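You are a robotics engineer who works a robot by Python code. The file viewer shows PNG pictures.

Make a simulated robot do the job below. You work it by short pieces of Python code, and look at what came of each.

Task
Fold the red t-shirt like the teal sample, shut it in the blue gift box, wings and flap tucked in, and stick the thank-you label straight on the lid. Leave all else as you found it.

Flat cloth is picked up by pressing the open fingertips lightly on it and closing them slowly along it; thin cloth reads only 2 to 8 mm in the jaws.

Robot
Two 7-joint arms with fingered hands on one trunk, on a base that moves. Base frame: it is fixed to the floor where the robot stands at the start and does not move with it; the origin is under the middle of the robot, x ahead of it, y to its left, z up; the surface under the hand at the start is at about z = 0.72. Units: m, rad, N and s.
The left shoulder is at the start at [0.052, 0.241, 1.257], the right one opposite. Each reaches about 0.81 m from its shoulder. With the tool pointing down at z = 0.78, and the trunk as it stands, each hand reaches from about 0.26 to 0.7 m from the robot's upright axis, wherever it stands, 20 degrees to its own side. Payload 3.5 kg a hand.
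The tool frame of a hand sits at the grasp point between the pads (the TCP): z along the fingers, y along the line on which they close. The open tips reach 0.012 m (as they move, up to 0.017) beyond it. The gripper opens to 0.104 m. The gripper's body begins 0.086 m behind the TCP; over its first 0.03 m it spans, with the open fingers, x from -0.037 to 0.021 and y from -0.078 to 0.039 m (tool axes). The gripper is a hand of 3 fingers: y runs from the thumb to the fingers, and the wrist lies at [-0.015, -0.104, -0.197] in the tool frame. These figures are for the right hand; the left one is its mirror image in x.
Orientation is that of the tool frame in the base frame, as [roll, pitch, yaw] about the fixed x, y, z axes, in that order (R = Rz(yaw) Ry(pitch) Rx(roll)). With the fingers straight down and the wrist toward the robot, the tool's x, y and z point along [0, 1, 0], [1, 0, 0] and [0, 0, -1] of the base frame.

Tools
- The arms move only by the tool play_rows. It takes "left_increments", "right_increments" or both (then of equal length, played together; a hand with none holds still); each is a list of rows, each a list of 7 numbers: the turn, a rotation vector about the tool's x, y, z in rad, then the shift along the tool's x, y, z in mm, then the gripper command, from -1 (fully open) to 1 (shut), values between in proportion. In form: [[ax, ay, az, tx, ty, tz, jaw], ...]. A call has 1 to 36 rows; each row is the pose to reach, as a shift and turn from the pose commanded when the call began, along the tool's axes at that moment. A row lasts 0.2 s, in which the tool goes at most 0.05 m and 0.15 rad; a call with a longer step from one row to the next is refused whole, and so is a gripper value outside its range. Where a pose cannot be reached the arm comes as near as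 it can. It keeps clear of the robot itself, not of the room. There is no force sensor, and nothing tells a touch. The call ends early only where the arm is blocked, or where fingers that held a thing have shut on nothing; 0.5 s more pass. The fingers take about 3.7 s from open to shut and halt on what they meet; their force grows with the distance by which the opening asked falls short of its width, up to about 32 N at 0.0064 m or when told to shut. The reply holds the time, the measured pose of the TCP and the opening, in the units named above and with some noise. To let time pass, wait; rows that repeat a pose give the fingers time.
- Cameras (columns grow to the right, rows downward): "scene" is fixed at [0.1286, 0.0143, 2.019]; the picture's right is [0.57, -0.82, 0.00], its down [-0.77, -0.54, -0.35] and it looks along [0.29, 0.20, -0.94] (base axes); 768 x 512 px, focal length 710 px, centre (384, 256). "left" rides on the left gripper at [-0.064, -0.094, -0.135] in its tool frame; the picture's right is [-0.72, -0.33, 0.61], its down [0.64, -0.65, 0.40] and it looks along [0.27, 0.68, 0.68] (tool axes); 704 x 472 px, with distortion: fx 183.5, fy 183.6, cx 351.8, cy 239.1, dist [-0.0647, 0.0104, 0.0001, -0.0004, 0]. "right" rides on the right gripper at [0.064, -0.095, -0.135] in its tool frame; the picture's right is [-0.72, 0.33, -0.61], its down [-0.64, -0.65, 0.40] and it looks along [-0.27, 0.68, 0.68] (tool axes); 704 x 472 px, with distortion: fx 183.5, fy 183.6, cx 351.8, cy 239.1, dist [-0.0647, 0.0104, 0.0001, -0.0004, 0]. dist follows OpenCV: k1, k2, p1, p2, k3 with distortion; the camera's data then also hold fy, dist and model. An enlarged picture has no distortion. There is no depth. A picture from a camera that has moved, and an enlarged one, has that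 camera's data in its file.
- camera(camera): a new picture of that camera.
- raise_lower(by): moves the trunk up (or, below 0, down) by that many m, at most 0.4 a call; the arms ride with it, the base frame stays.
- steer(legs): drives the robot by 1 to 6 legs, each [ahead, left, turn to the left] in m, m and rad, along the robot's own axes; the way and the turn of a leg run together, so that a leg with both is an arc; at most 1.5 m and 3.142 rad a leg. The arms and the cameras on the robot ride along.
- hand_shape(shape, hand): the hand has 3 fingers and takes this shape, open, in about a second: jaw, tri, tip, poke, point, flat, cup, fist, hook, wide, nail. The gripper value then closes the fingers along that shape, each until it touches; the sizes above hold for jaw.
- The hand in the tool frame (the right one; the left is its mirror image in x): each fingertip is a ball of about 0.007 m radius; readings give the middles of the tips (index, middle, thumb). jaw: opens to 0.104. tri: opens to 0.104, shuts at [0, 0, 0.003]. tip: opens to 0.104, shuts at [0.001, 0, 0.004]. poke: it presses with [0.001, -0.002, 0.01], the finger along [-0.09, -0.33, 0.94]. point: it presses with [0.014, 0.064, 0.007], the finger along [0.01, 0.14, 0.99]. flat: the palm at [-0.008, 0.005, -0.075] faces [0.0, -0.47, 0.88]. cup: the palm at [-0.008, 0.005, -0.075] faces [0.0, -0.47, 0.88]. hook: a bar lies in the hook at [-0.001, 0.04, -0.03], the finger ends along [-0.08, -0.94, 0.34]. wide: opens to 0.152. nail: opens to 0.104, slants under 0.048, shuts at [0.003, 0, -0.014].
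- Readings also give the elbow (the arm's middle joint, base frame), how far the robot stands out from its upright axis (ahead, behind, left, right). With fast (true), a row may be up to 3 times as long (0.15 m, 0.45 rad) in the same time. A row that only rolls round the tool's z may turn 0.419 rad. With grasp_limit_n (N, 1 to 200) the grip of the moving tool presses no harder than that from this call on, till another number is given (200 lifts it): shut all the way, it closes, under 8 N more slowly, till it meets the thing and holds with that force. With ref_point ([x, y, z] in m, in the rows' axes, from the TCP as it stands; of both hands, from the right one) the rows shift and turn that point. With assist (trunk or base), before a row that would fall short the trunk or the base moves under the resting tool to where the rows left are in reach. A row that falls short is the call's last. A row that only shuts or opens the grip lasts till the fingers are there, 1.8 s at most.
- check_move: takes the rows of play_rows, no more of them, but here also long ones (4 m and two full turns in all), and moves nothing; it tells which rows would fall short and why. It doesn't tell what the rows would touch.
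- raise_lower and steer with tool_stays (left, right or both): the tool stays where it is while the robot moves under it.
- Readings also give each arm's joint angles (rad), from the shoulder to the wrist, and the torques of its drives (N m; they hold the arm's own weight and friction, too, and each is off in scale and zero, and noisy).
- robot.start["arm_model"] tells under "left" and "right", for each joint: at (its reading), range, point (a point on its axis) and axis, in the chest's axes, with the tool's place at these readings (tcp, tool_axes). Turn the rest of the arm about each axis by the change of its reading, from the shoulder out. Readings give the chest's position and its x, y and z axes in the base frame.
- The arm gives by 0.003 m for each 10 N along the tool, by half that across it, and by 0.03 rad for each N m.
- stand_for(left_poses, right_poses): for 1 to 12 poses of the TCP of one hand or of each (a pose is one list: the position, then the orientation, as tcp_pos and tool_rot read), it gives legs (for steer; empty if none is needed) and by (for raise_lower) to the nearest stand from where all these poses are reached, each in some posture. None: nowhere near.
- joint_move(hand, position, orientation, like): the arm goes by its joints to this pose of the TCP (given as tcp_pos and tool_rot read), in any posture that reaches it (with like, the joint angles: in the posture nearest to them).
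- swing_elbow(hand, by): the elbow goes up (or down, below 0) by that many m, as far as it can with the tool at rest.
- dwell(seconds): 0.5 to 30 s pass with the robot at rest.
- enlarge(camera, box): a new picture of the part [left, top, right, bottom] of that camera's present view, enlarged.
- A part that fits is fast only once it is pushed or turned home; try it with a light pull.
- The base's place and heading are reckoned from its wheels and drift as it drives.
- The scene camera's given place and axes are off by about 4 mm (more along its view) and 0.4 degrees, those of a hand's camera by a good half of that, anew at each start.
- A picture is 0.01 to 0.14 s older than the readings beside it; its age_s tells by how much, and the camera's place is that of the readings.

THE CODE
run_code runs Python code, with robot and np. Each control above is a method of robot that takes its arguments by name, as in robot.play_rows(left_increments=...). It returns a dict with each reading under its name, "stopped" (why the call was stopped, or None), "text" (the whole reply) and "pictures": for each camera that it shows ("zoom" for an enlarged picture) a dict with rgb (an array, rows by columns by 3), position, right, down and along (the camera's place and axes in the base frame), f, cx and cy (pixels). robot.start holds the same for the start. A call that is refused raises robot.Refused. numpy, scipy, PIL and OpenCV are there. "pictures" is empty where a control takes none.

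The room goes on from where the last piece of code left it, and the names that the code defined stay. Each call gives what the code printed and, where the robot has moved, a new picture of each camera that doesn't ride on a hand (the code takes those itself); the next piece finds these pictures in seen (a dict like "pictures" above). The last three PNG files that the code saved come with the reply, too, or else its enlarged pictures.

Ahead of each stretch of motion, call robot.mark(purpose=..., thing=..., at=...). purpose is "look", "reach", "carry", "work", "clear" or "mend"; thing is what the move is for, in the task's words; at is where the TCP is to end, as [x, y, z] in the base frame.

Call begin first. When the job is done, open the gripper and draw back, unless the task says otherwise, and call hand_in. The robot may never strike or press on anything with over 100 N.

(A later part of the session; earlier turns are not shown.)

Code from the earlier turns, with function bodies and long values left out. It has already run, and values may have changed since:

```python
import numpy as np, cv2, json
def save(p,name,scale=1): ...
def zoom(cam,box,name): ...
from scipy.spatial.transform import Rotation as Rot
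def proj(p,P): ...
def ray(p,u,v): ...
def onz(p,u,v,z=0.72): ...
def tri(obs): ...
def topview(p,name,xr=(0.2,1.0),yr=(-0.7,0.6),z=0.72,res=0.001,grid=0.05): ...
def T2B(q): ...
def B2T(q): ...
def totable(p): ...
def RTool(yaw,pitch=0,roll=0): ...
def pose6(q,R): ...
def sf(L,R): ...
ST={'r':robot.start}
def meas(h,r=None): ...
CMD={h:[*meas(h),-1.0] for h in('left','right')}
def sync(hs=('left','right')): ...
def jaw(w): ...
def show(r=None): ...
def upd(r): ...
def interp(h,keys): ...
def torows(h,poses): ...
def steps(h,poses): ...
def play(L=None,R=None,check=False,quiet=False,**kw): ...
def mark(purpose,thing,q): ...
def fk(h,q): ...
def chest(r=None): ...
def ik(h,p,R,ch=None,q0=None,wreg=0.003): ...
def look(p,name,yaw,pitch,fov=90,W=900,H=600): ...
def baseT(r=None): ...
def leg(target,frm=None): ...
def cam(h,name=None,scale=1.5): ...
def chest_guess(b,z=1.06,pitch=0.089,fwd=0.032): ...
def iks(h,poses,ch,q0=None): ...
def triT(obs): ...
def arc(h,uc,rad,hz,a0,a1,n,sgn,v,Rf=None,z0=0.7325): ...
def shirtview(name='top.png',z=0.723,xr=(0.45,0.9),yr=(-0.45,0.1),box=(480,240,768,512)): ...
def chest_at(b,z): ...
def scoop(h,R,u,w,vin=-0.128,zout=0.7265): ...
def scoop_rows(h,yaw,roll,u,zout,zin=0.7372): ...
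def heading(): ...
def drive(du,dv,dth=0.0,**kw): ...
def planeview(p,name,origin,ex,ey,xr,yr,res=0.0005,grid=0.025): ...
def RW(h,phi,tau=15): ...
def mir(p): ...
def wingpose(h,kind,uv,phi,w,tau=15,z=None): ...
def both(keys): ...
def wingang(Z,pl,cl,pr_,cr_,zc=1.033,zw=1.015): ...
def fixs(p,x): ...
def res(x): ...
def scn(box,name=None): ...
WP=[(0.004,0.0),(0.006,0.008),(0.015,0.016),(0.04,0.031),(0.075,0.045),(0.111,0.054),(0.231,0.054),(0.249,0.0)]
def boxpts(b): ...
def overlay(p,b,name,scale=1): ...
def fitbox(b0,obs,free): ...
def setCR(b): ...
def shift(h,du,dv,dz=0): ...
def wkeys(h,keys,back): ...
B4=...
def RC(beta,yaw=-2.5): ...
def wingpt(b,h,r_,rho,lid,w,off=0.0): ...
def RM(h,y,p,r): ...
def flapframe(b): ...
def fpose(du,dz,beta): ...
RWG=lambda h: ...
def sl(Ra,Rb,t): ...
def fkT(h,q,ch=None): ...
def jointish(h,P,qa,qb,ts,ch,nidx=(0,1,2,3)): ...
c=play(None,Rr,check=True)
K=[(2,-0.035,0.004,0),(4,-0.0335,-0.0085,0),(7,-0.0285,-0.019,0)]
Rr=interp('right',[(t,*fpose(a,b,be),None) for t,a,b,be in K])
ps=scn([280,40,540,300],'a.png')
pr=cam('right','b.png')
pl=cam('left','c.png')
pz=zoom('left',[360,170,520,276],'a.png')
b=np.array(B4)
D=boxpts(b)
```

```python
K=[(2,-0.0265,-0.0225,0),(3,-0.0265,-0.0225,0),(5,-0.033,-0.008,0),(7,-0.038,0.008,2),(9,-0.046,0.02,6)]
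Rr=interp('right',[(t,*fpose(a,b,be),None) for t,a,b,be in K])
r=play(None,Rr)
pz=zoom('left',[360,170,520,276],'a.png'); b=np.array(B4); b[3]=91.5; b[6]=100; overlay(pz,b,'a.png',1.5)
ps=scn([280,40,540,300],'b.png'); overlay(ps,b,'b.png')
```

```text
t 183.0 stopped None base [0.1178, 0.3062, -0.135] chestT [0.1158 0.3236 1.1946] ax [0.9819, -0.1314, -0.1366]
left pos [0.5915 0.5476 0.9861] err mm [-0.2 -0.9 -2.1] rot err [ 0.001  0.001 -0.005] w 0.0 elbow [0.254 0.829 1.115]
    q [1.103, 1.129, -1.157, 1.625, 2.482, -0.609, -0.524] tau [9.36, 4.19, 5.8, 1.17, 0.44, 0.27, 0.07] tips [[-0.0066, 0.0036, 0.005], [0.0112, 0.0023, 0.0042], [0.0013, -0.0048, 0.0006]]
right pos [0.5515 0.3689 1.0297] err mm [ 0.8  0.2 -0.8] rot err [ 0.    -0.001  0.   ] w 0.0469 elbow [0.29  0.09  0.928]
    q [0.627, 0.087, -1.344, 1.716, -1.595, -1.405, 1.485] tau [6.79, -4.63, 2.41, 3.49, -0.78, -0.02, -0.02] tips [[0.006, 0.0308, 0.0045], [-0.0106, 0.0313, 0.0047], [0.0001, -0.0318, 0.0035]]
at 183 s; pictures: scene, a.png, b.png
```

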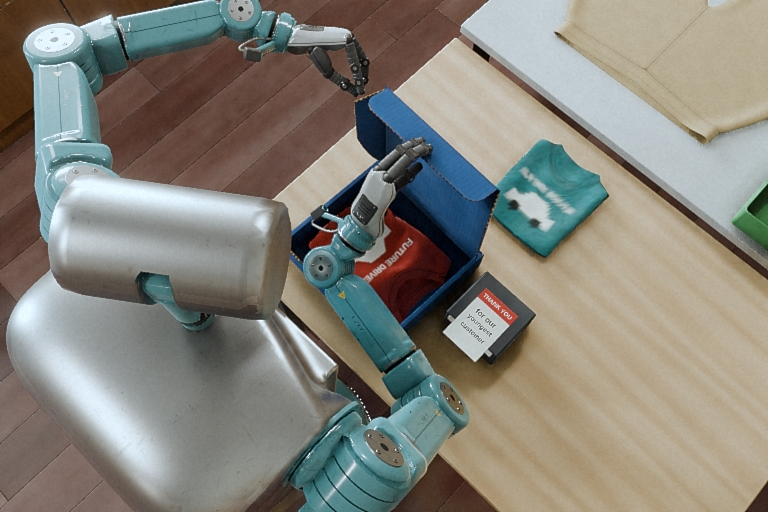

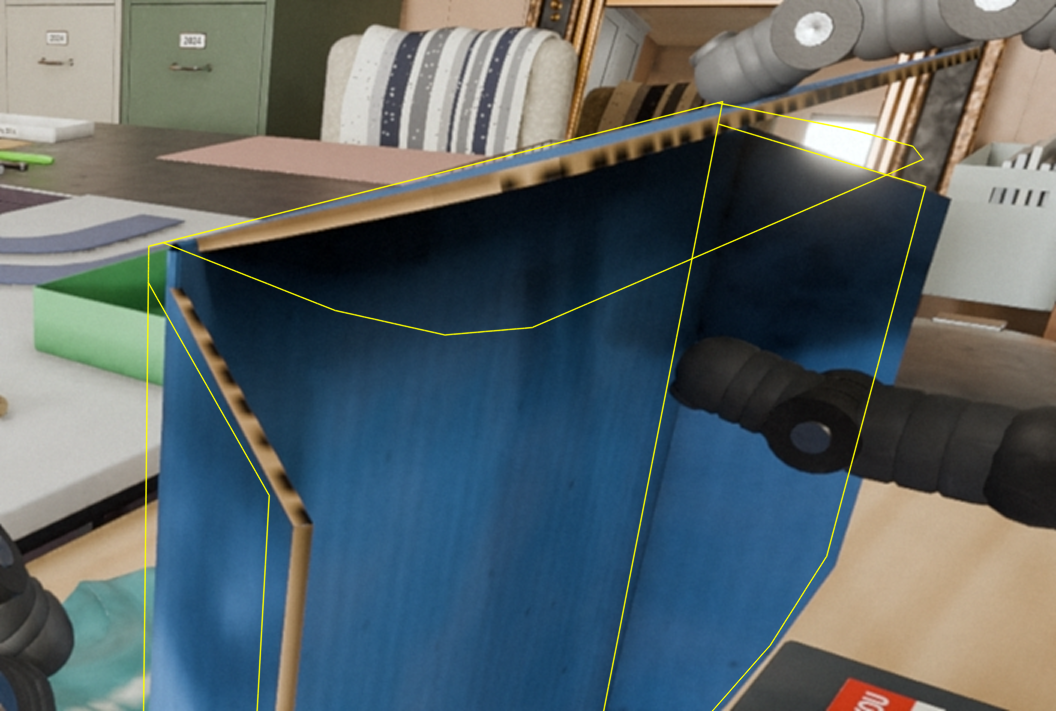

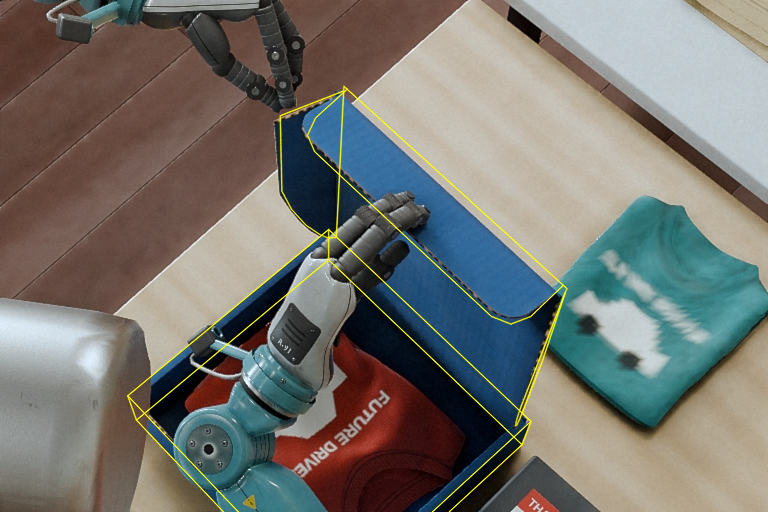

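```python
R0=CMD['right'][1]; R1=RWG('right'); print(np.degrees(np.linalg.norm(Rot.from_matrix(R0.T@R1).as_rotvec())))
pwr=wingpt(B4,'right',0.2,0.035,91.3,62.5,0.036)+[-0.010,-0.004,0.002]; print(pwr)
Rr=interp('right',[(3,[0.522,0.36,1.035],sl(R0,R1,0.12),None),(8,[0.495,0.265,1.02],sl(R0,R1,0.48),jaw(0.03)),(12,[0.515,0.19,1.0],sl(R0,R1,0.8),jaw(0.012)),(16,pwr,R1,jaw(0.002))])
c=play(None,Rr,check=True)
q=iks('right',[(a,b) for a,b,_ in Rr[1::2]],chest())
```

```text
90.90375903449065
[0.5703 0.1864 0.9883]
right max step [0.025 0.127] rows 16
right hand would fall short: row 8, 9, 10, 11, 12 (row 8: joint 4 at its end (1 is at the shoulder); short by 0.01 m and 0.052 rad; another posture of the arm reaches the last pose; with assist the robot looks for a place from which the rows are in reach)
right fingertips at the last pose, as now bent (base frame): [[0.62, 0.105, 0.999], [0.626, 0.095, 0.987], [0.564, 0.088, 0.974]]
r [0.53  0.364 1.035] q [ 0.59  0.15 -1.35  1.91 -1.49 -1.36  1.41] e 0.000 0.000 elbow [0.28 0.07 0.92]
r [0.515 0.35  1.034] q [ 0.57  0.26 -1.33  2.12 -1.31 -1.32  1.35] e 0.000 0.000 elbow [0.27 0.04 0.92]
r [0.501 0.31  1.028] q [ 0.56  0.49 -1.27  2.38 -1.03 -1.25  1.37] e 0.000 0.000 elbow [ 0.27 -0.03  0.94]
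r [0.495 0.265 1.02 ] q [ 0.58  0.8  -1.19  2.49 -0.78 -1.07  1.59] e 0.009 0.029 elbow [ 0.26 -0.11  0.99]
r [0.501 0.219 1.01 ] q [ 0.68  1.16 -1.1   2.49 -0.46 -0.69  1.85] e 0.006 0.024 elbow [ 0.23 -0.18  1.08]
r [0.515 0.19  1.   ] q [ 0.87  1.32 -1.16  2.36 -0.11 -0.31  1.86] e 0.000 0.000 elbow [ 0.23 -0.2   1.13]
r [0.537 0.187 0.993] q [ 1.38  1.29 -1.64  2.17  0.12 -0.07  1.83] e 0.000 0.001 elbow [ 0.26 -0.19  1.15]
r [0.57  0.186 0.988] q [ 1.7   1.14 -1.97  1.91  0.06  0.19  2.07] e 0.000 0.001 elbow [ 0.3  -0.18  1.18]
at 183 s; pictures: scene
```

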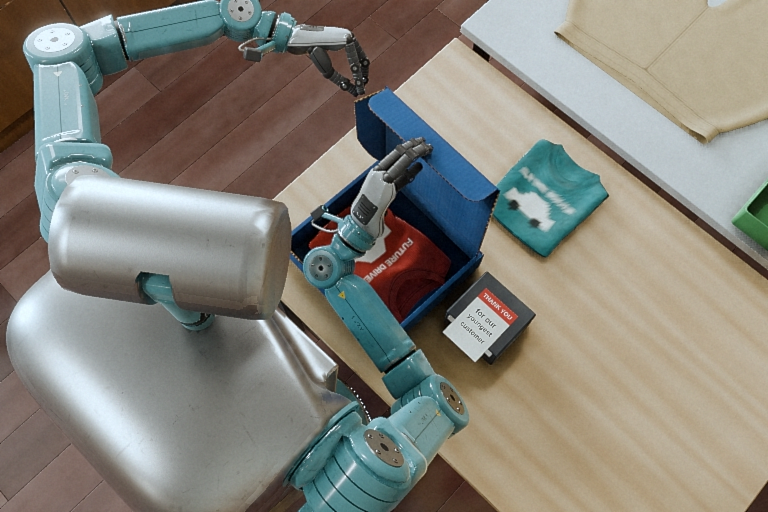

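```python
ch=chest(); qr0=np.array(ST['r']['right_joint angles'])
qTr=ik('right',pwr,R1,ch,[0.5,0.6,-0.4,2.0,1.0,-0.9,0.5])[0]; print(qTr)
n=18
Rp=interp('right',[(3,[0.525,0.362,1.036],None,None),(9,[0.508,0.28,1.025],None,jaw(0.03)),(14,[0.525,0.195,1.0],None,jaw(0.012)),(n,pwr,None,jaw(0.002))])
s=np.linspace(0,1,n+1)[1:]; ts=1-(1-(0.5*s+0.5*(3*s**2-2*s**3)))**1.3
Rs_,Q=jointish('right',[x[0] for x in Rp],qr0,qTr,ts,ch); Rs_[-1]=R1
Rr=[(a[0],R_,a[2]) for a,R_ in zip(Rp,Rs_)]
for x,q in list(zip(Rr,Q))[1::2]: print(np.round(x[0],3),np.round(x[1][:,2],2),np.round(x[1][:,1],2),np.round(q,2))
c=play(None,Rr,check=True)
Rr2=interp('right',[(3,[0.525,0.362,1.036],sl(R0,R1,0.2),None),(9,[0.508,0.28,1.025],sl(R0,R1,0.72),jaw(0.03)),(14,[0.525,0.195,1.0],sl(R0,R1,0.95),jaw(0.012)),(n,pwr,R1,jaw(0.002))])
c=play(None,Rr2,check=True); q=iks('right',[(a,b) for a,b,_ in Rr2[1::2]],chest())
```

```text
[ 0.4535  0.6533 -0.1856  1.9099  1.4757 -0.9824  0.1145]
[0.531 0.365 1.035] [ 0.93  0.1  -0.34] [ 0.35 -0.1   0.93] [ 0.57  0.13 -1.29  2.01 -1.31 -1.37  1.35]
[0.521 0.356 1.036] [ 0.79  0.27 -0.54] [ 0.58 -0.07  0.81] [ 0.53  0.2  -1.16  2.26 -0.92 -1.31  1.18]
[0.513 0.33  1.033] [ 0.64  0.38 -0.67] [0.7  0.07 0.71] [ 0.5   0.32 -0.96  2.44 -0.47 -1.26  0.98]
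[0.509 0.296 1.028] [ 0.5   0.42 -0.76] [0.74 0.25 0.63] [ 0.48  0.46 -0.72  2.52 -0.   -1.19  0.77]
[0.509 0.262 1.021] [ 0.37  0.43 -0.82] [0.74 0.4  0.54] [ 0.47  0.59 -0.5   2.5   0.45 -1.13  0.58]
[0.515 0.22  1.01 ] [ 0.24  0.44 -0.87] [0.75 0.48 0.45] [ 0.45  0.72 -0.33  2.4   0.85 -1.07  0.41]
[0.525 0.195 1.   ] [ 0.09  0.53 -0.84] [0.79 0.48 0.39] [ 0.42  0.76 -0.23  2.24  1.17 -1.03  0.26]
[0.543 0.189 0.993] [-0.01  0.66 -0.75] [0.83 0.42 0.36] [ 0.42  0.72 -0.19  2.07  1.38 -1.    0.16]
[0.57  0.186 0.988] [-0.04  0.75 -0.66] [0.87 0.35 0.34] [ 0.45  0.65 -0.19  1.91  1.48 -0.98  0.11]
right max step [0.022 0.159] rows 18
right hand would fall short: row 9 (row 9: joint 4 at its end (1 is at the shoulder); short by 0.017 m and 0.087 rad; another posture of the arm reaches the last pose; with assist the robot looks for a place from which the rows are in reach)
right fingertips at the last pose, as now bent (base frame): [[0.62, 0.105, 0.999], [0.626, 0.095, 0.987], [0.564, 0.088, 0.974]]
right max step [0.022 0.138] rows 18
every row is in reach
right fingertips at the last pose, as now bent (base frame): [[0.62, 0.105, 0.999], [0.626, 0.095, 0.987], [0.564, 0.088, 0.974]]
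r [0.531 0.365 1.035] q [ 0.6   0.18 -1.33  1.97 -1.39 -1.33  1.39] e 0.000 0.000 elbow [0.28 0.06 0.92]
r [0.521 0.356 1.036] q [ 0.6   0.29 -1.29  2.2  -1.1  -1.27  1.33] e 0.000 0.000 elbow [0.28 0.03 0.93]
r [0.513 0.33  1.033] q [ 0.64  0.49 -1.19  2.4  -0.7  -1.2   1.35] e 0.000 0.000 elbow [ 0.29 -0.03  0.95]
r [0.509 0.296 1.028] q [ 0.72  0.77 -1.08  2.49 -0.26 -1.    1.48] e 0.001 0.002 elbow [ 0.29 -0.11  1.01]
r [0.509 0.262 1.021] q [ 0.81  1.03 -1.03  2.46  0.07 -0.69  1.55] e 0.000 0.000 elbow [ 0.27 -0.16  1.06]
r [0.515 0.22  1.01 ] q [ 0.93  1.23 -1.13  2.34  0.34 -0.34  1.5 ] e 0.000 0.000 elbow [ 0.25 -0.19  1.11]
r [0.525 0.195 1.   ] q [ 1.6   1.28 -1.85  2.18  0.5  -0.02  1.54] e 0.000 0.002 elbow [ 0.26 -0.19  1.17]
r [0.543 0.189 0.993] q [ 1.77  1.21 -2.05  2.06  0.48  0.09  1.63] e 0.000 0.000 elbow [ 0.28 -0.19  1.19]
r [0.57  0.186 0.988] q [ 1.84  1.11 -2.15  1.91  0.46  0.21  1.72] e 0.000 0.000 elbow [ 0.31 -0.17  1.2 ]
at 183 s; pictures: scene
```

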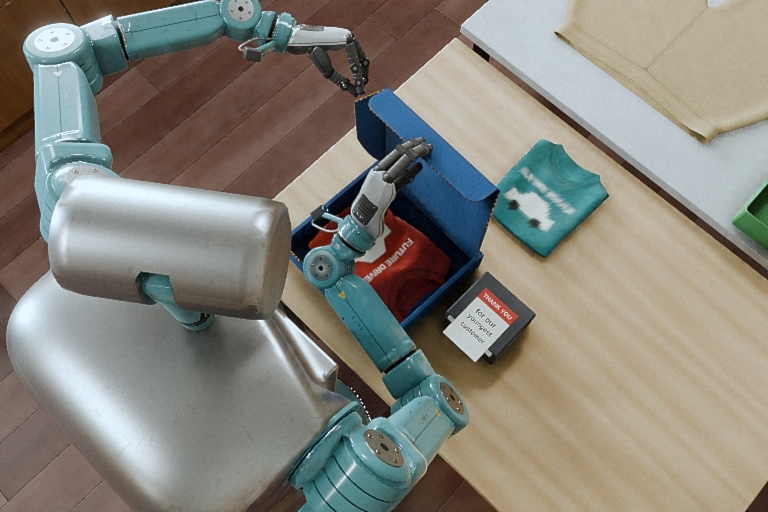

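```python
def handpts(h,w):
    s=1 if h=='right' else -1; t=w/2+0.0075; d=t-0.0315; P=[]
    for x in(0.006,-0.011):
        ch_=[(x,t,0.004),(x,0.042+0.9*d,-0.006+0.1*d),(x,0.050+0.6*d,-0.033),(x,0.035,-0.072)]
        for a,c in zip(ch_,ch_[1:]): P+=list(np.linspace(a,c,5))
    ch_=[(0,-t,0.003),(0,-0.039-0.8*d,-0.018),(0,-0.042-0.3*d,-0.055)]
    for a,c in zip(ch_,ch_[1:]): P+=list(np.linspace(a,c,5))
    return np.array(P)*[s,1,1]
def boxcloud(b,parts=('lid','flap','WL','WR')):
    D=boxpts(b); C=[]; g=lambda a,c,n:np.linspace(a,c,n)
    def quad(a,b_,c,d,n,m): return np.concatenate([g(x,y,m) for x,y in zip(g(a,b_,n),g(d,c,n))])
    if 'lid' in parts: C.append(quad(D['WL0'],D['lidL'],D['lidR'],D['WR0'],60,60))
    if 'flap' in parts:
        for i in range(3): C.append(quad(D['FL%d'%i],D['FL%d'%(i+1)],D['FR%d'%(i+1)],D['FR%d'%i],10,90))
    for n in 'LR':
        if 'W'+n in parts:
            a,c=D['W%s0'%n],D['W%s7'%n]
            for i in range(7):
                p0,p1=D['W%s%d'%(n,i)],D['W%s%d'%(n,i+1)]; f=lambda r:a+(c-a)*(r-0.004)/0.245
                C.append(quad(p0,p1,f(WP[i+1][0]),f(WP[i][0]),40,18))
    return np.concatenate(C)
from scipy.spatial import cKDTree
def clear(h,rows,b,**k):
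    T=cKDTree(boxcloud(b,**k)); return np.round([1000*(T.query(p+handpts(h,max((1-j)*0.052,0))@R.T)[0].min()-0.0085) for p,R,j in rows]).astype(int)
B5=np.array(B4); B5[3]=90.5; B5[6]=72
print(clear('right',Rr2,B5))
Rr2=interp('right',[(3,[0.517,0.364,1.04],sl(R0,R1,0.18),None),(9,[0.503,0.285,1.022],sl(R0,R1,0.75),jaw(0.015)),(14,[0.515,0.195,1.0],sl(R0,R1,0.95),jaw(0.004)),(n,pwr,R1,jaw(0.002))])
print(clear('right',Rr2,B5)); c=play(None,Rr2,check=True)
```

```text
[-3 -4 -3 -3 -1  0 -1 -1 -3  1  9 -4  2  5  6  8 15 21]
[-3  4  7  6  7  9  9  8  4  7 16  4 11 13 12  9 13 21]
right max step [0.023 0.151] rows 18
every row is in reach
right fingertips at the last pose, as now bent (base frame): [[0.62, 0.105, 0.999], [0.626, 0.095, 0.987], [0.564, 0.088, 0.974]]
at 183 s; pictures: scene
```

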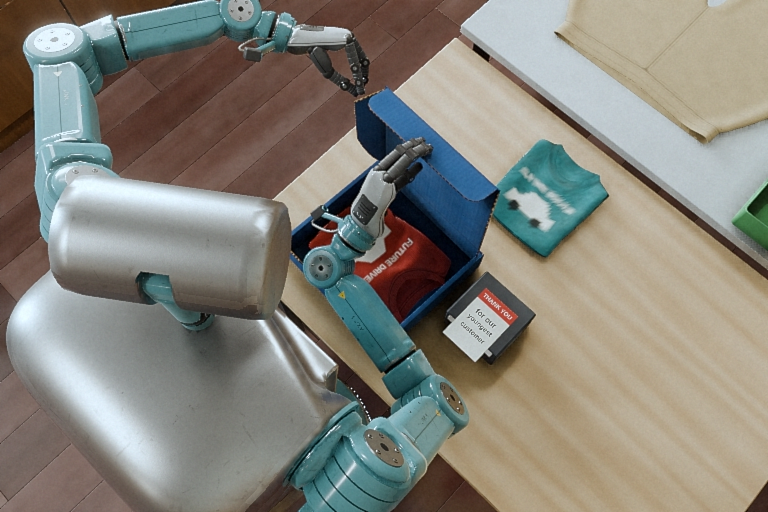

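```python
Rr2=interp('right',[(3,[0.513,0.364,1.042],sl(R0,R1,0.17),None),(10,[0.494,0.285,1.003],sl(R0,R1,0.77),jaw(0.012)),(15,[0.506,0.187,0.992],sl(R0,R1,0.96),jaw(0.004)),(19,pwr,R1,jaw(0.002))])
cl=clear('right',Rr2,B5); print(cl); c=play(None,Rr2,check=True)
if 'every row is in reach' in c['text'] and cl[2:].min()>7:
    mark('reach','right wing of the blue gift box',pwr); r=play(None,Rr2)
    ps=scn([280,40,540,300],'a.png'); pr=cam('right','b.png'); pl=cam('left','c.png')
    overlay(ps,B5,'a.png'); overlay(pr,B5,'b.png',1.5); overlay(pl,B5,'c.png',1.5)
```

```text
[-1  7 12 12 14 17 19 21 19 19 23 14 14 23 24 19 13 12 21]
right max step [0.026 0.136] rows 19
right hand would fall short: row 4, 5, 6, 7, 8, 9, 10, 11 (row 4: the arm would meet the robot's body; short by 0.002 m and 0.052 rad; another posture of the arm reaches the last pose; with assist the robot looks for a place from which the rows are in reach)
right fingertips at the last pose, as now bent (base frame): [[0.62, 0.105, 0.999], [0.626, 0.095, 0.987], [0.564, 0.088, 0.974]]
at 183 s; pictures: scene
```

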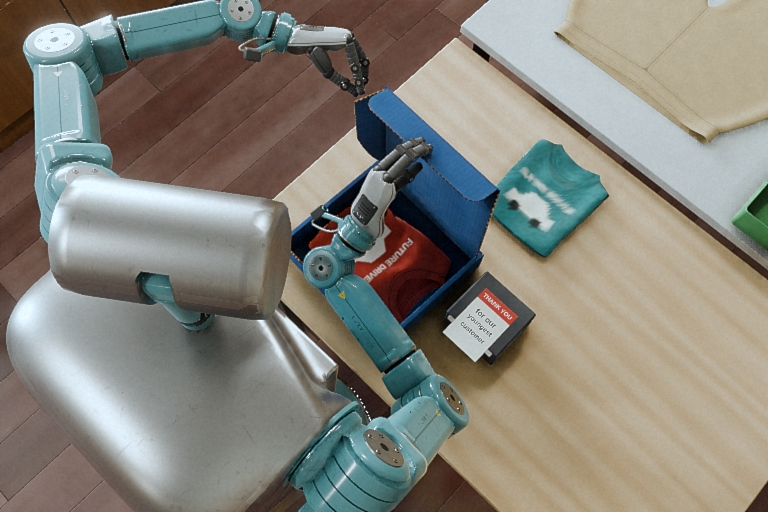

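```python
cands={
'a':[(3,[0.517,0.364,1.042],sl(R0,R1,0.18),jaw(0.04)),(10,[0.503,0.285,1.003],sl(R0,R1,0.8),jaw(0.008)),(15,[0.508,0.187,0.992],sl(R0,R1,0.97),jaw(0.003)),(19,pwr,R1,jaw(0.002))],
'b':[(3,[0.517,0.364,1.042],sl(R0,R1,0.2),jaw(0.04)),(6,[0.508,0.345,1.025],sl(R0,R1,0.5),jaw(0.025)),(11,[0.501,0.27,0.995],sl(R0,R1,0.9),jaw(0.005)),(15,[0.508,0.187,0.99],sl(R0,R1,1),jaw(0.003)),(19,pwr,R1,jaw(0.002))],
}
for k,K in cands.items():
    X=interp('right',K); print(k,clear('right',X,B5)); c=play(None,X,check=True)
```

```text
a [-3  4  8  7  9 11 13 12 11 12 15  7  9 20 23 19 14 12 21]
right max step [0.026 0.141] rows 19
every row is in reach
right fingertips at the last pose, as now bent (base frame): [[0.62, 0.105, 0.999], [0.626, 0.095, 0.987], [0.564, 0.088, 0.974]]
b [-2  3  7  7  9 11 12 11 12 14 17  8  6 18 23 19 13 12 21]
right max step [0.027 0.159] rows 19
every row is in reach
right fingertips at the last pose, as now bent (base frame): [[0.62, 0.105, 0.999], [0.626, 0.095, 0.987], [0.564, 0.088, 0.974]]
at 183 s; pictures: scene
```

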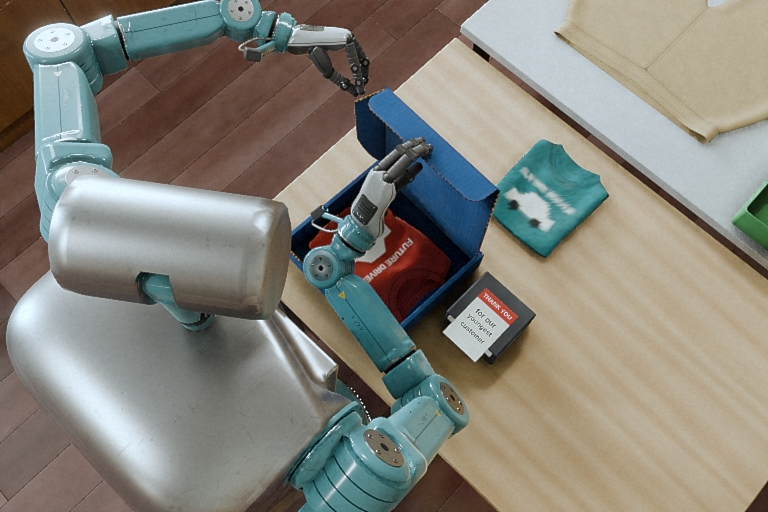

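```python
X=interp('right',cands['a'])
mark('reach','right wing of the blue gift box',pwr); r=play(None,X)
ps=scn([280,40,540,300],'a.png'); pr=cam('right','b.png'); pl=cam('left','c.png')
B5[3]=91.3;B5[6]=70
overlay(ps,B5,'a.png'); overlay(pr,B5,'b.png',1.5); overlay(pl,B5,'c.png',1.5)
```

```text
t 188.3 stopped None base [0.1178, 0.3062, -0.135] chestT [0.1157 0.3236 1.1948] ax [0.9819, -0.1314, -0.1364]
left pos [0.5915 0.5476 0.986 ] err mm [-0.2 -0.9 -2.2] rot err [ 0.001  0.001 -0.005] w 0.0 elbow [0.254 0.829 1.115]
    q [1.103, 1.129, -1.157, 1.623, 2.482, -0.609, -0.525] tau [8.86, 3.71, 5.91, 0.83, 0.5, 0.21, 0.03] tips [[-0.0069, 0.0036, 0.0044], [0.0112, 0.0023, 0.0042], [0.0013, -0.0048, 0.0006]]
right pos [0.5698 0.1868 0.9873] err mm [-0.5  0.4 -1. ] rot err [0.008 0.004 0.002] w 0.0 elbow [ 0.265 -0.164  1.067]
    q [0.764, 1.045, -0.78, 1.904, 1.834, -0.518, 0.052] tau [8.19, 5.49, 4.97, 1.57, 0.23, 0.79, -0.09] tips [[0.0086, 0.0035, 0.0045], [-0.0115, 0.0035, 0.0035], [-0.0007, -0.0032, 0.0022]]
at 188 s; pictures: scene, a.png, b.png, c.png
```

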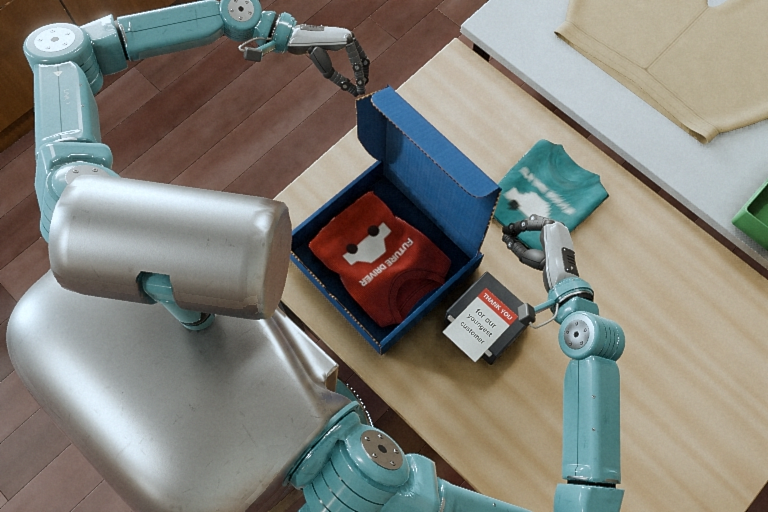

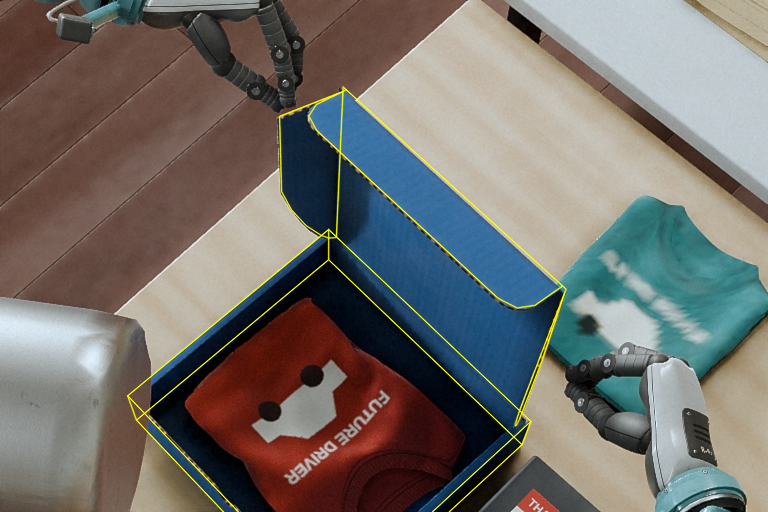

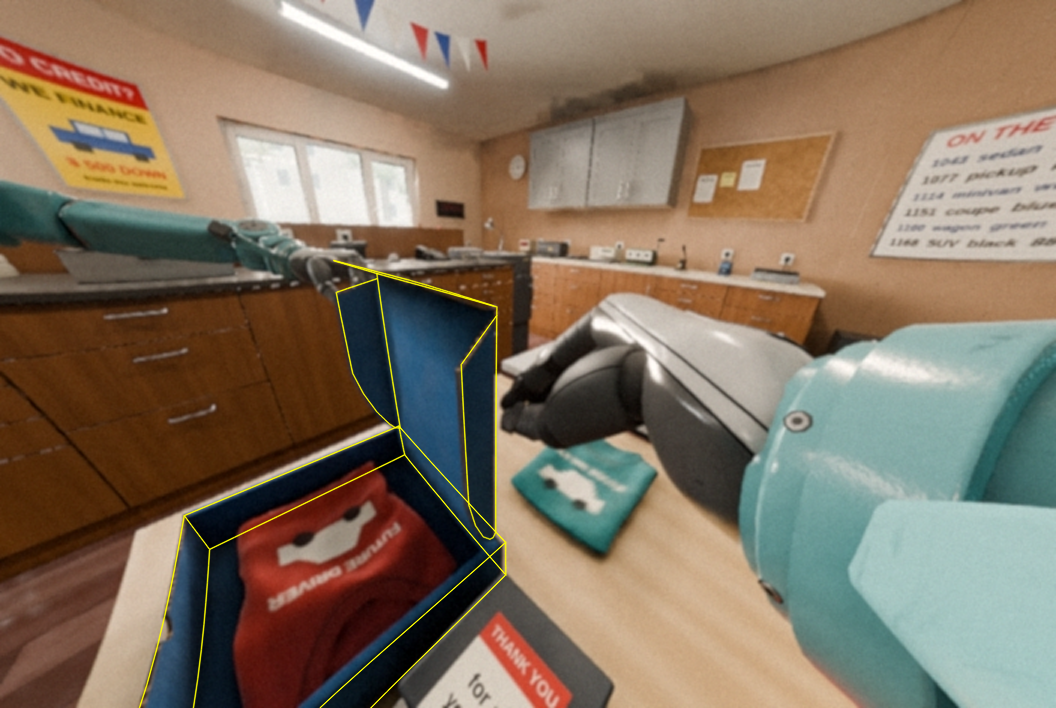

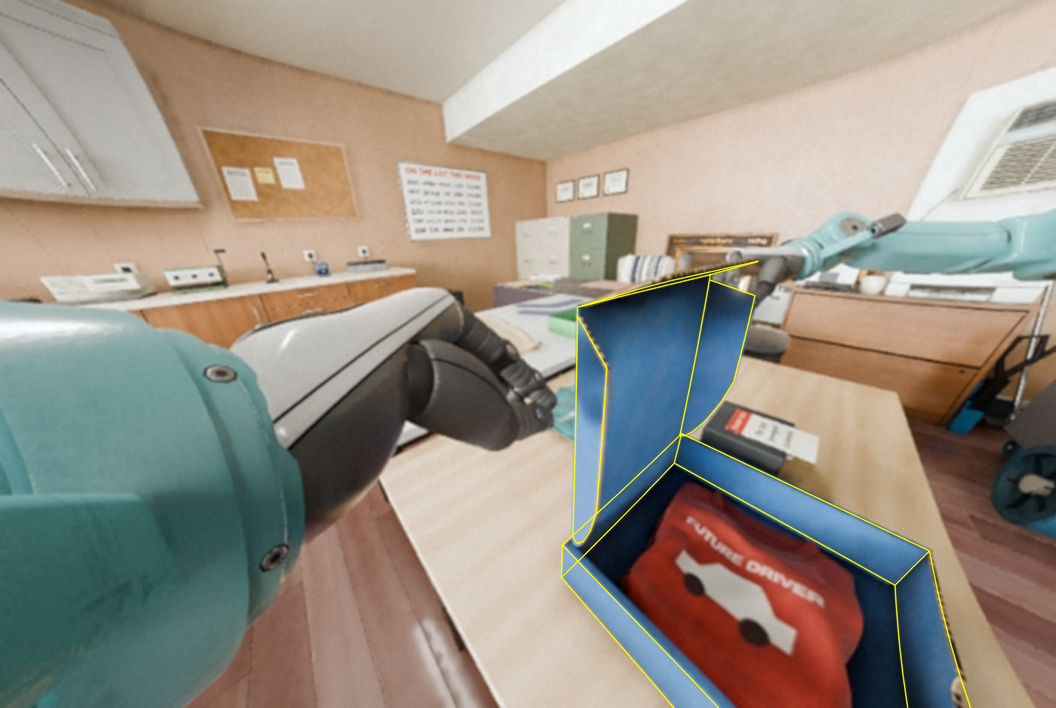

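```python
p1=zoom('left',[400,290,660,472],'a.png'); p2=zoom('right',[90,270,350,472],'b.png'); p3=scn([290,150,490,360],'c.png')
save(p1,'a.png',1.5); save(p2,'b.png',1.5); save(p3,'c.png',1.5)
```

```text
at 188 s; pictures: a.png, b.png, c.png
```

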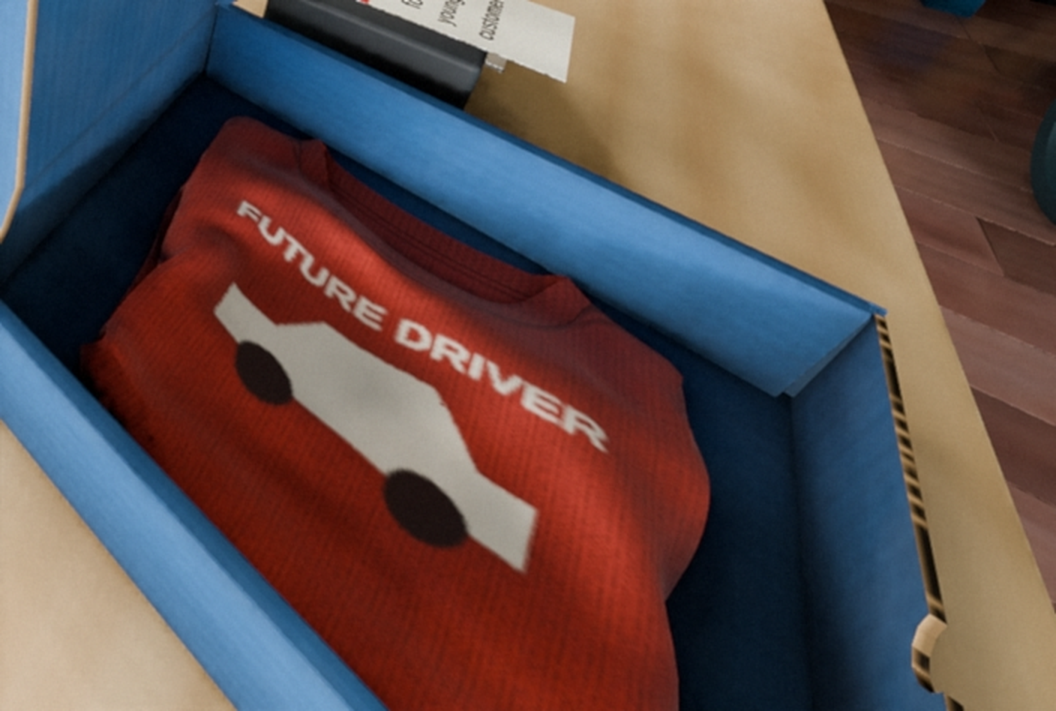

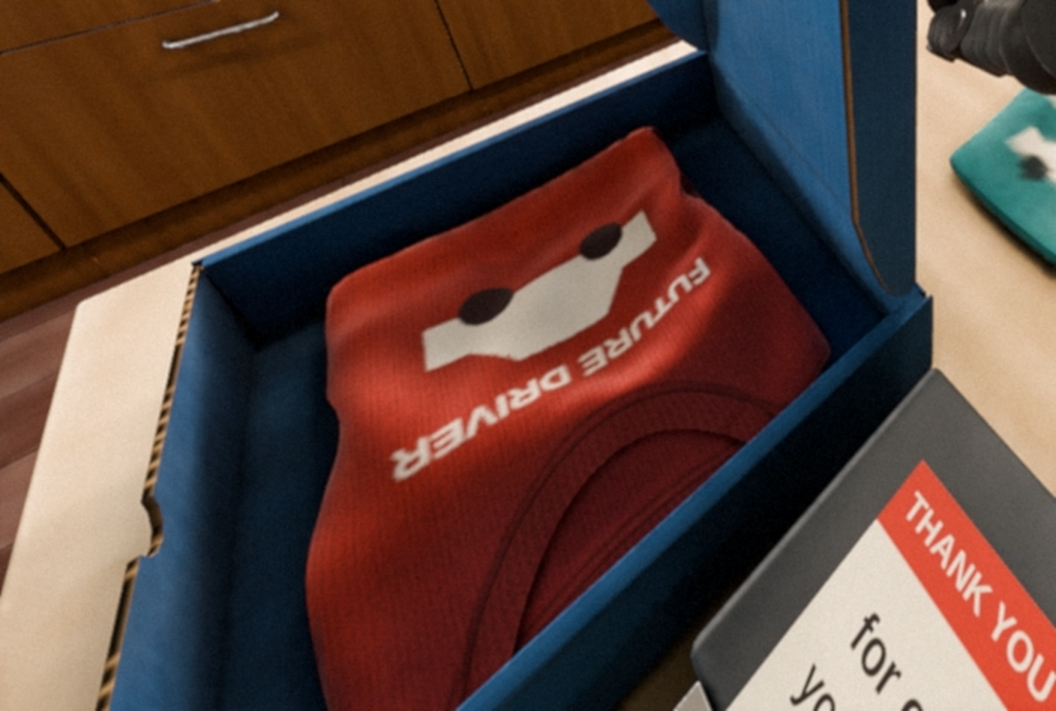

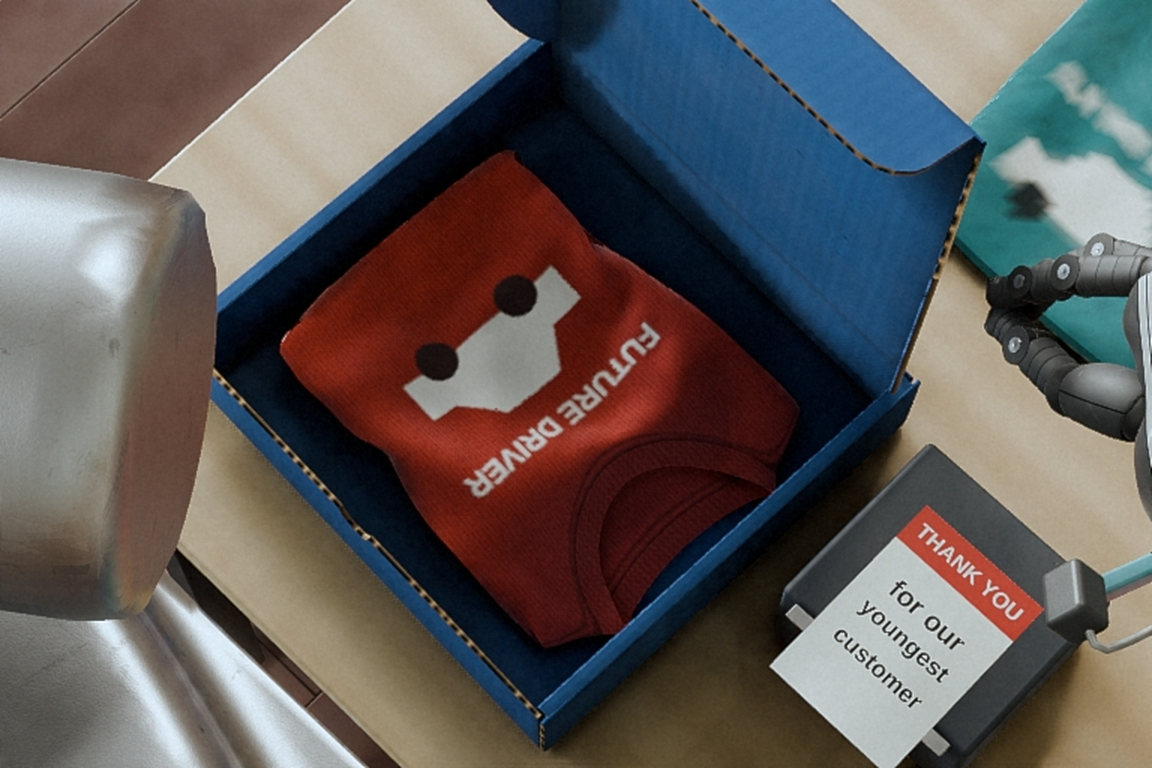

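```python
IT={'left':np.array([-0.0069,0.0036,0.0044]),'right':np.array([0.0082,0.0035,0.0045])}
def wp(h,b,lid,w,rho,off=0.0085,r_=0.2): return wingpt(b,h,r_,rho,lid,w,off)-RWG(h)@IT[h]
def wrows(h,b,seq): return [(wp(h,b,*s),RWG(h),CMD[h][2]) for s in seq]
seq=[(91.3,61.5,0.040,0.026),(91.3,61.5,0.040,0.016),(91.3,62,0.040,0.0085),(91.2,69,0.039,0.0085),(91,77,0.038,0.0085),(90,85,0.037,0.0085),(88,91,0.036,0.0085),(85,94,0.0355,0.0085)]+[(l,94,0.0355,0.0085) for l in(80,74,68,62,56,52,50)]
L=wrows('left',B4,seq); Rr=wrows('right',B4,seq)
print(np.round(L[0][0]-CMD['left'][0],3),np.round(Rr[0][0]-CMD['right'][0],3)); print(clear('left',L[:3],B5),clear('right',Rr[:3],B5))
ext=[(l,94,0.0355,0.0085) for l in(44,38,32,26,22)]
c=play(L+wrows('left',B4,ext),Rr+wrows('right',B4,ext),check=True)
```

```text
[-0.004 -0.007 -0.005] [ 0.003  0.001 -0.005]
[19  9  1] [20 10  3]
left max step [0.021 0.   ] rows 20
right max step [0.021 0.   ] rows 20
every row is in reach
left fingertips at the last pose, as now bent (base frame): [[0.48, 0.433, 0.826], [0.489, 0.443, 0.813], [0.478, 0.443, 0.819]]
right fingertips at the last pose, as now bent (base frame): [[0.426, 0.174, 0.827], [0.434, 0.161, 0.815], [0.424, 0.166, 0.82]]
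at 188 s; pictures: scene
```

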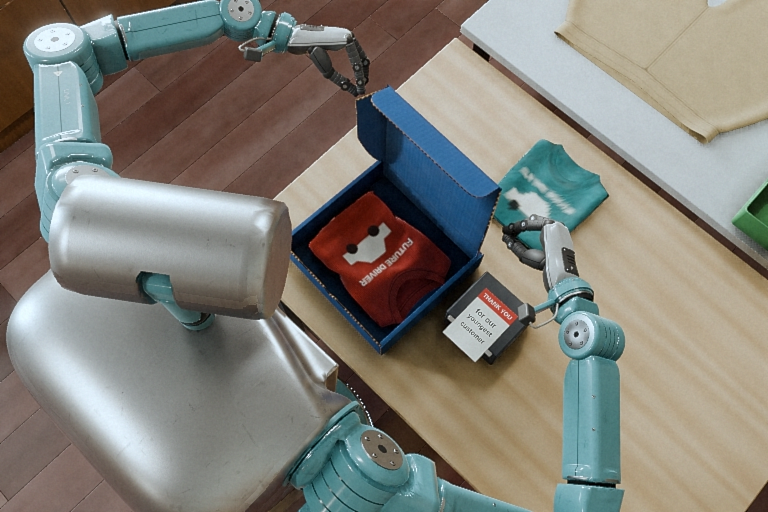

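```python
mark('work','wings and lid of the blue gift box',Rr[-1][0]); r=play(L,Rr)
B6=np.array(B5); B6[3:7]=[50,92,92,71]
ps=scn([270,90,530,370],'a.png'); pr=cam('right','b.png'); pl=cam('left','c.png')
overlay(ps,B6,'a.png',1.5); overlay(pr,B6,'b.png',1.5); overlay(pl,B6,'c.png',1.5)
```

```text
t 192.0 stopped None base [0.1178, 0.3062, -0.135] chestT [0.116  0.3235 1.1943] ax [0.9818, -0.1314, -0.137]
left pos [0.4484 0.5111 0.9111] err mm [ 0.2 -0.5 -2.1] rot err [ 0.001  0.001 -0.005] w 0.0 elbow [0.162 0.853 1.104]
    q [0.365, 1.323, -0.806, 2.093, 2.604, -0.29, -0.876] tau [5.21, 6.99, 4.31, 2.24, 0.18, -0.09, 0.11] tips [[-0.0069, 0.0036, 0.0044], [0.0112, 0.0023, 0.0042], [0.0013, -0.0048, 0.0006]]
right pos [0.4373 0.2295 0.9111] err mm [ 0.2 -0.2 -1.3] rot err [0.004 0.001 0.001] w 0.0 elbow [ 0.196 -0.181  1.054]
    q [0.332, 1.147, -0.822, 2.271, 0.991, -0.194, 0.642] tau [4.77, 6.24, 3.54, 2.59, 0.11, 0.97, -0.11] tips [[0.0072, 0.0033, 0.0033], [-0.0115, 0.0035, 0.0035], [-0.0014, -0.0033, 0.0017]]
at 192 s; pictures: scene, a.png, b.png, c.png
```

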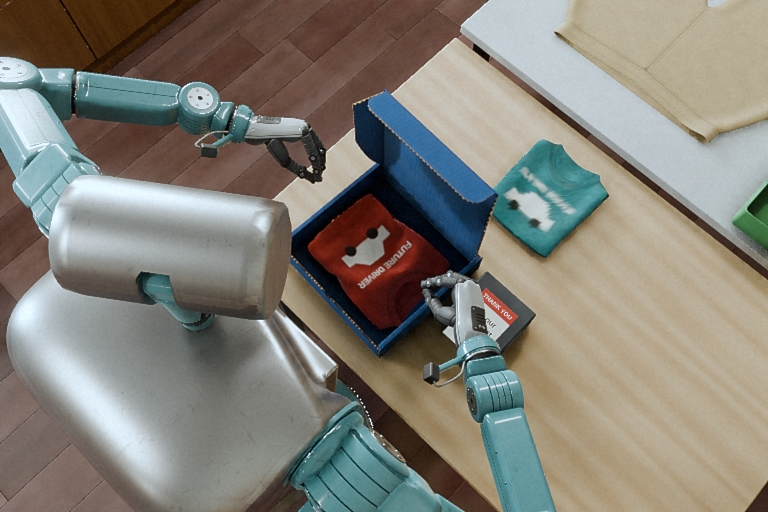

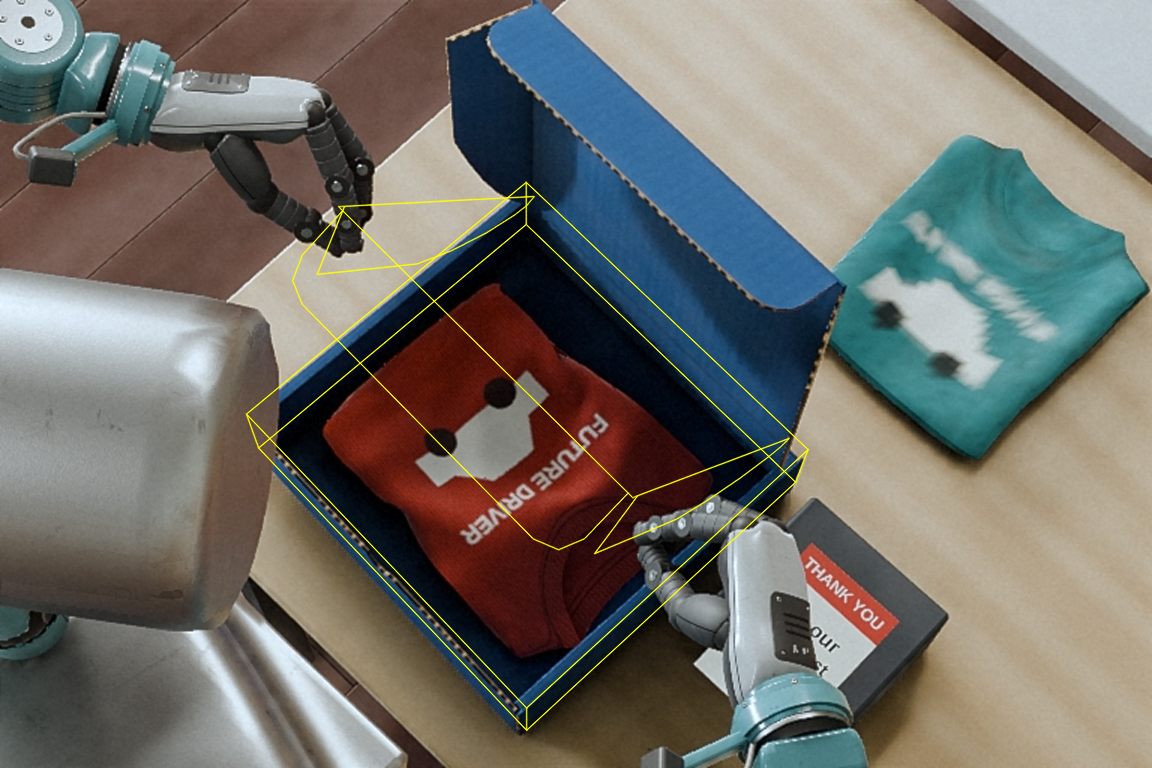

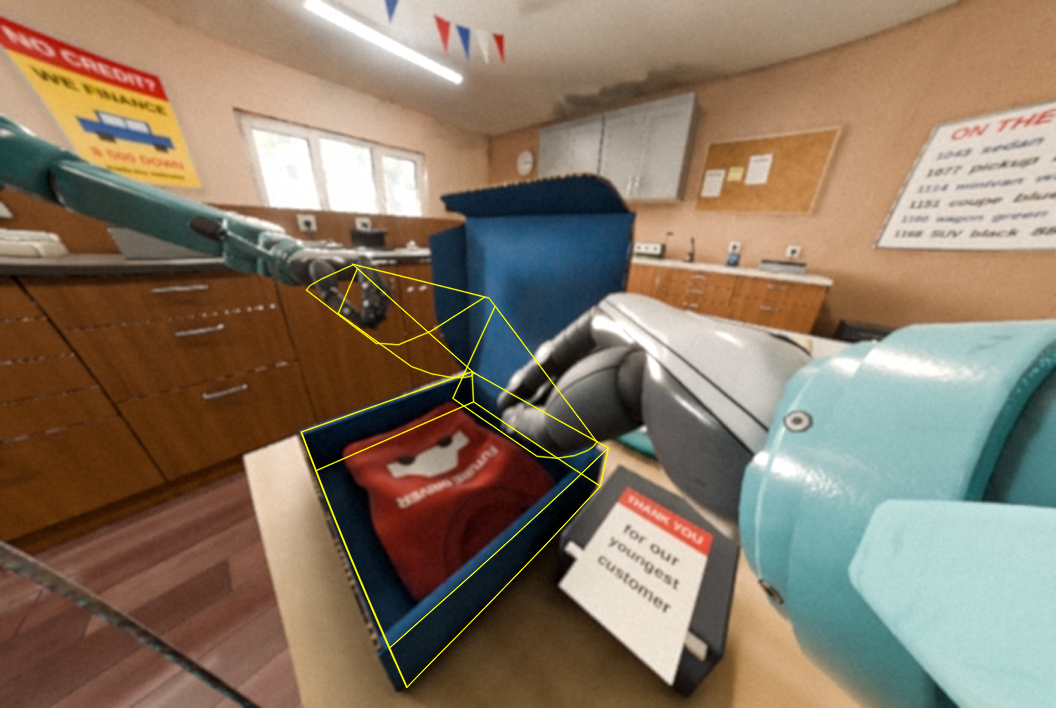

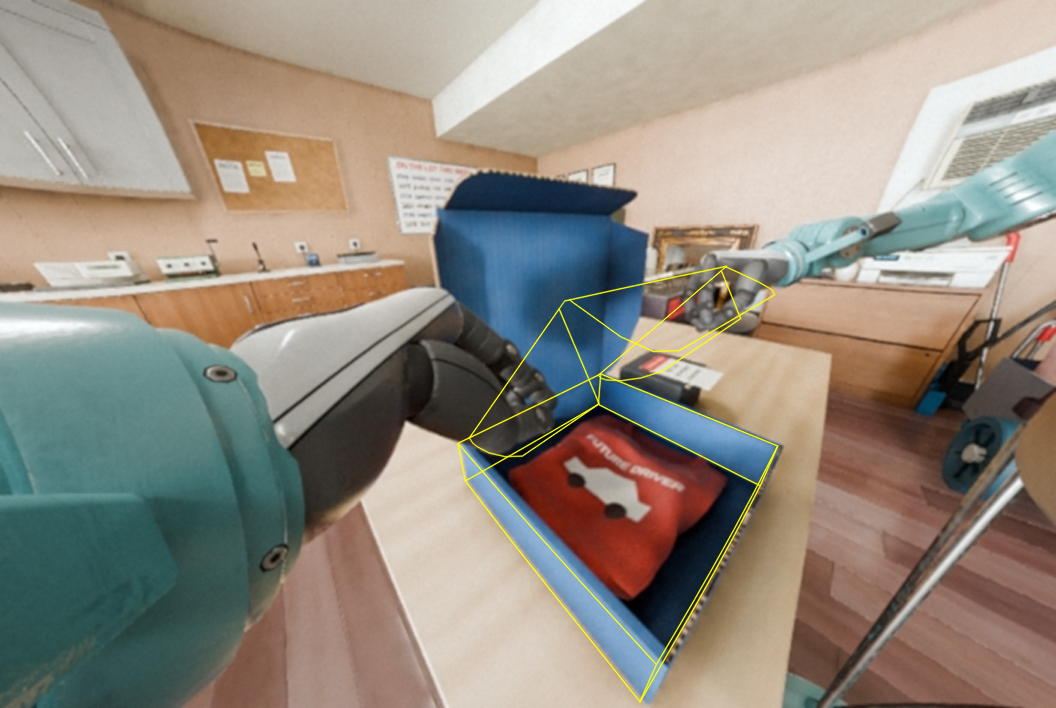

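```python
B6=np.array(B5); B6[0]-=0.005; B6[3:7]=[90,60,62,71]
ps=scn([270,70,530,370],'a.png'); pr=zoom('right',[150,90,490,472],'b.png'); pl=zoom('left',[270,90,560,472],'c.png')
overlay(ps,B6,'a.png',1.5); overlay(pr,B6,'b.png',1.5); overlay(pl,B6,'c.png',1.5)
```

```text
at 192 s; pictures: a.png, b.png, c.png
```

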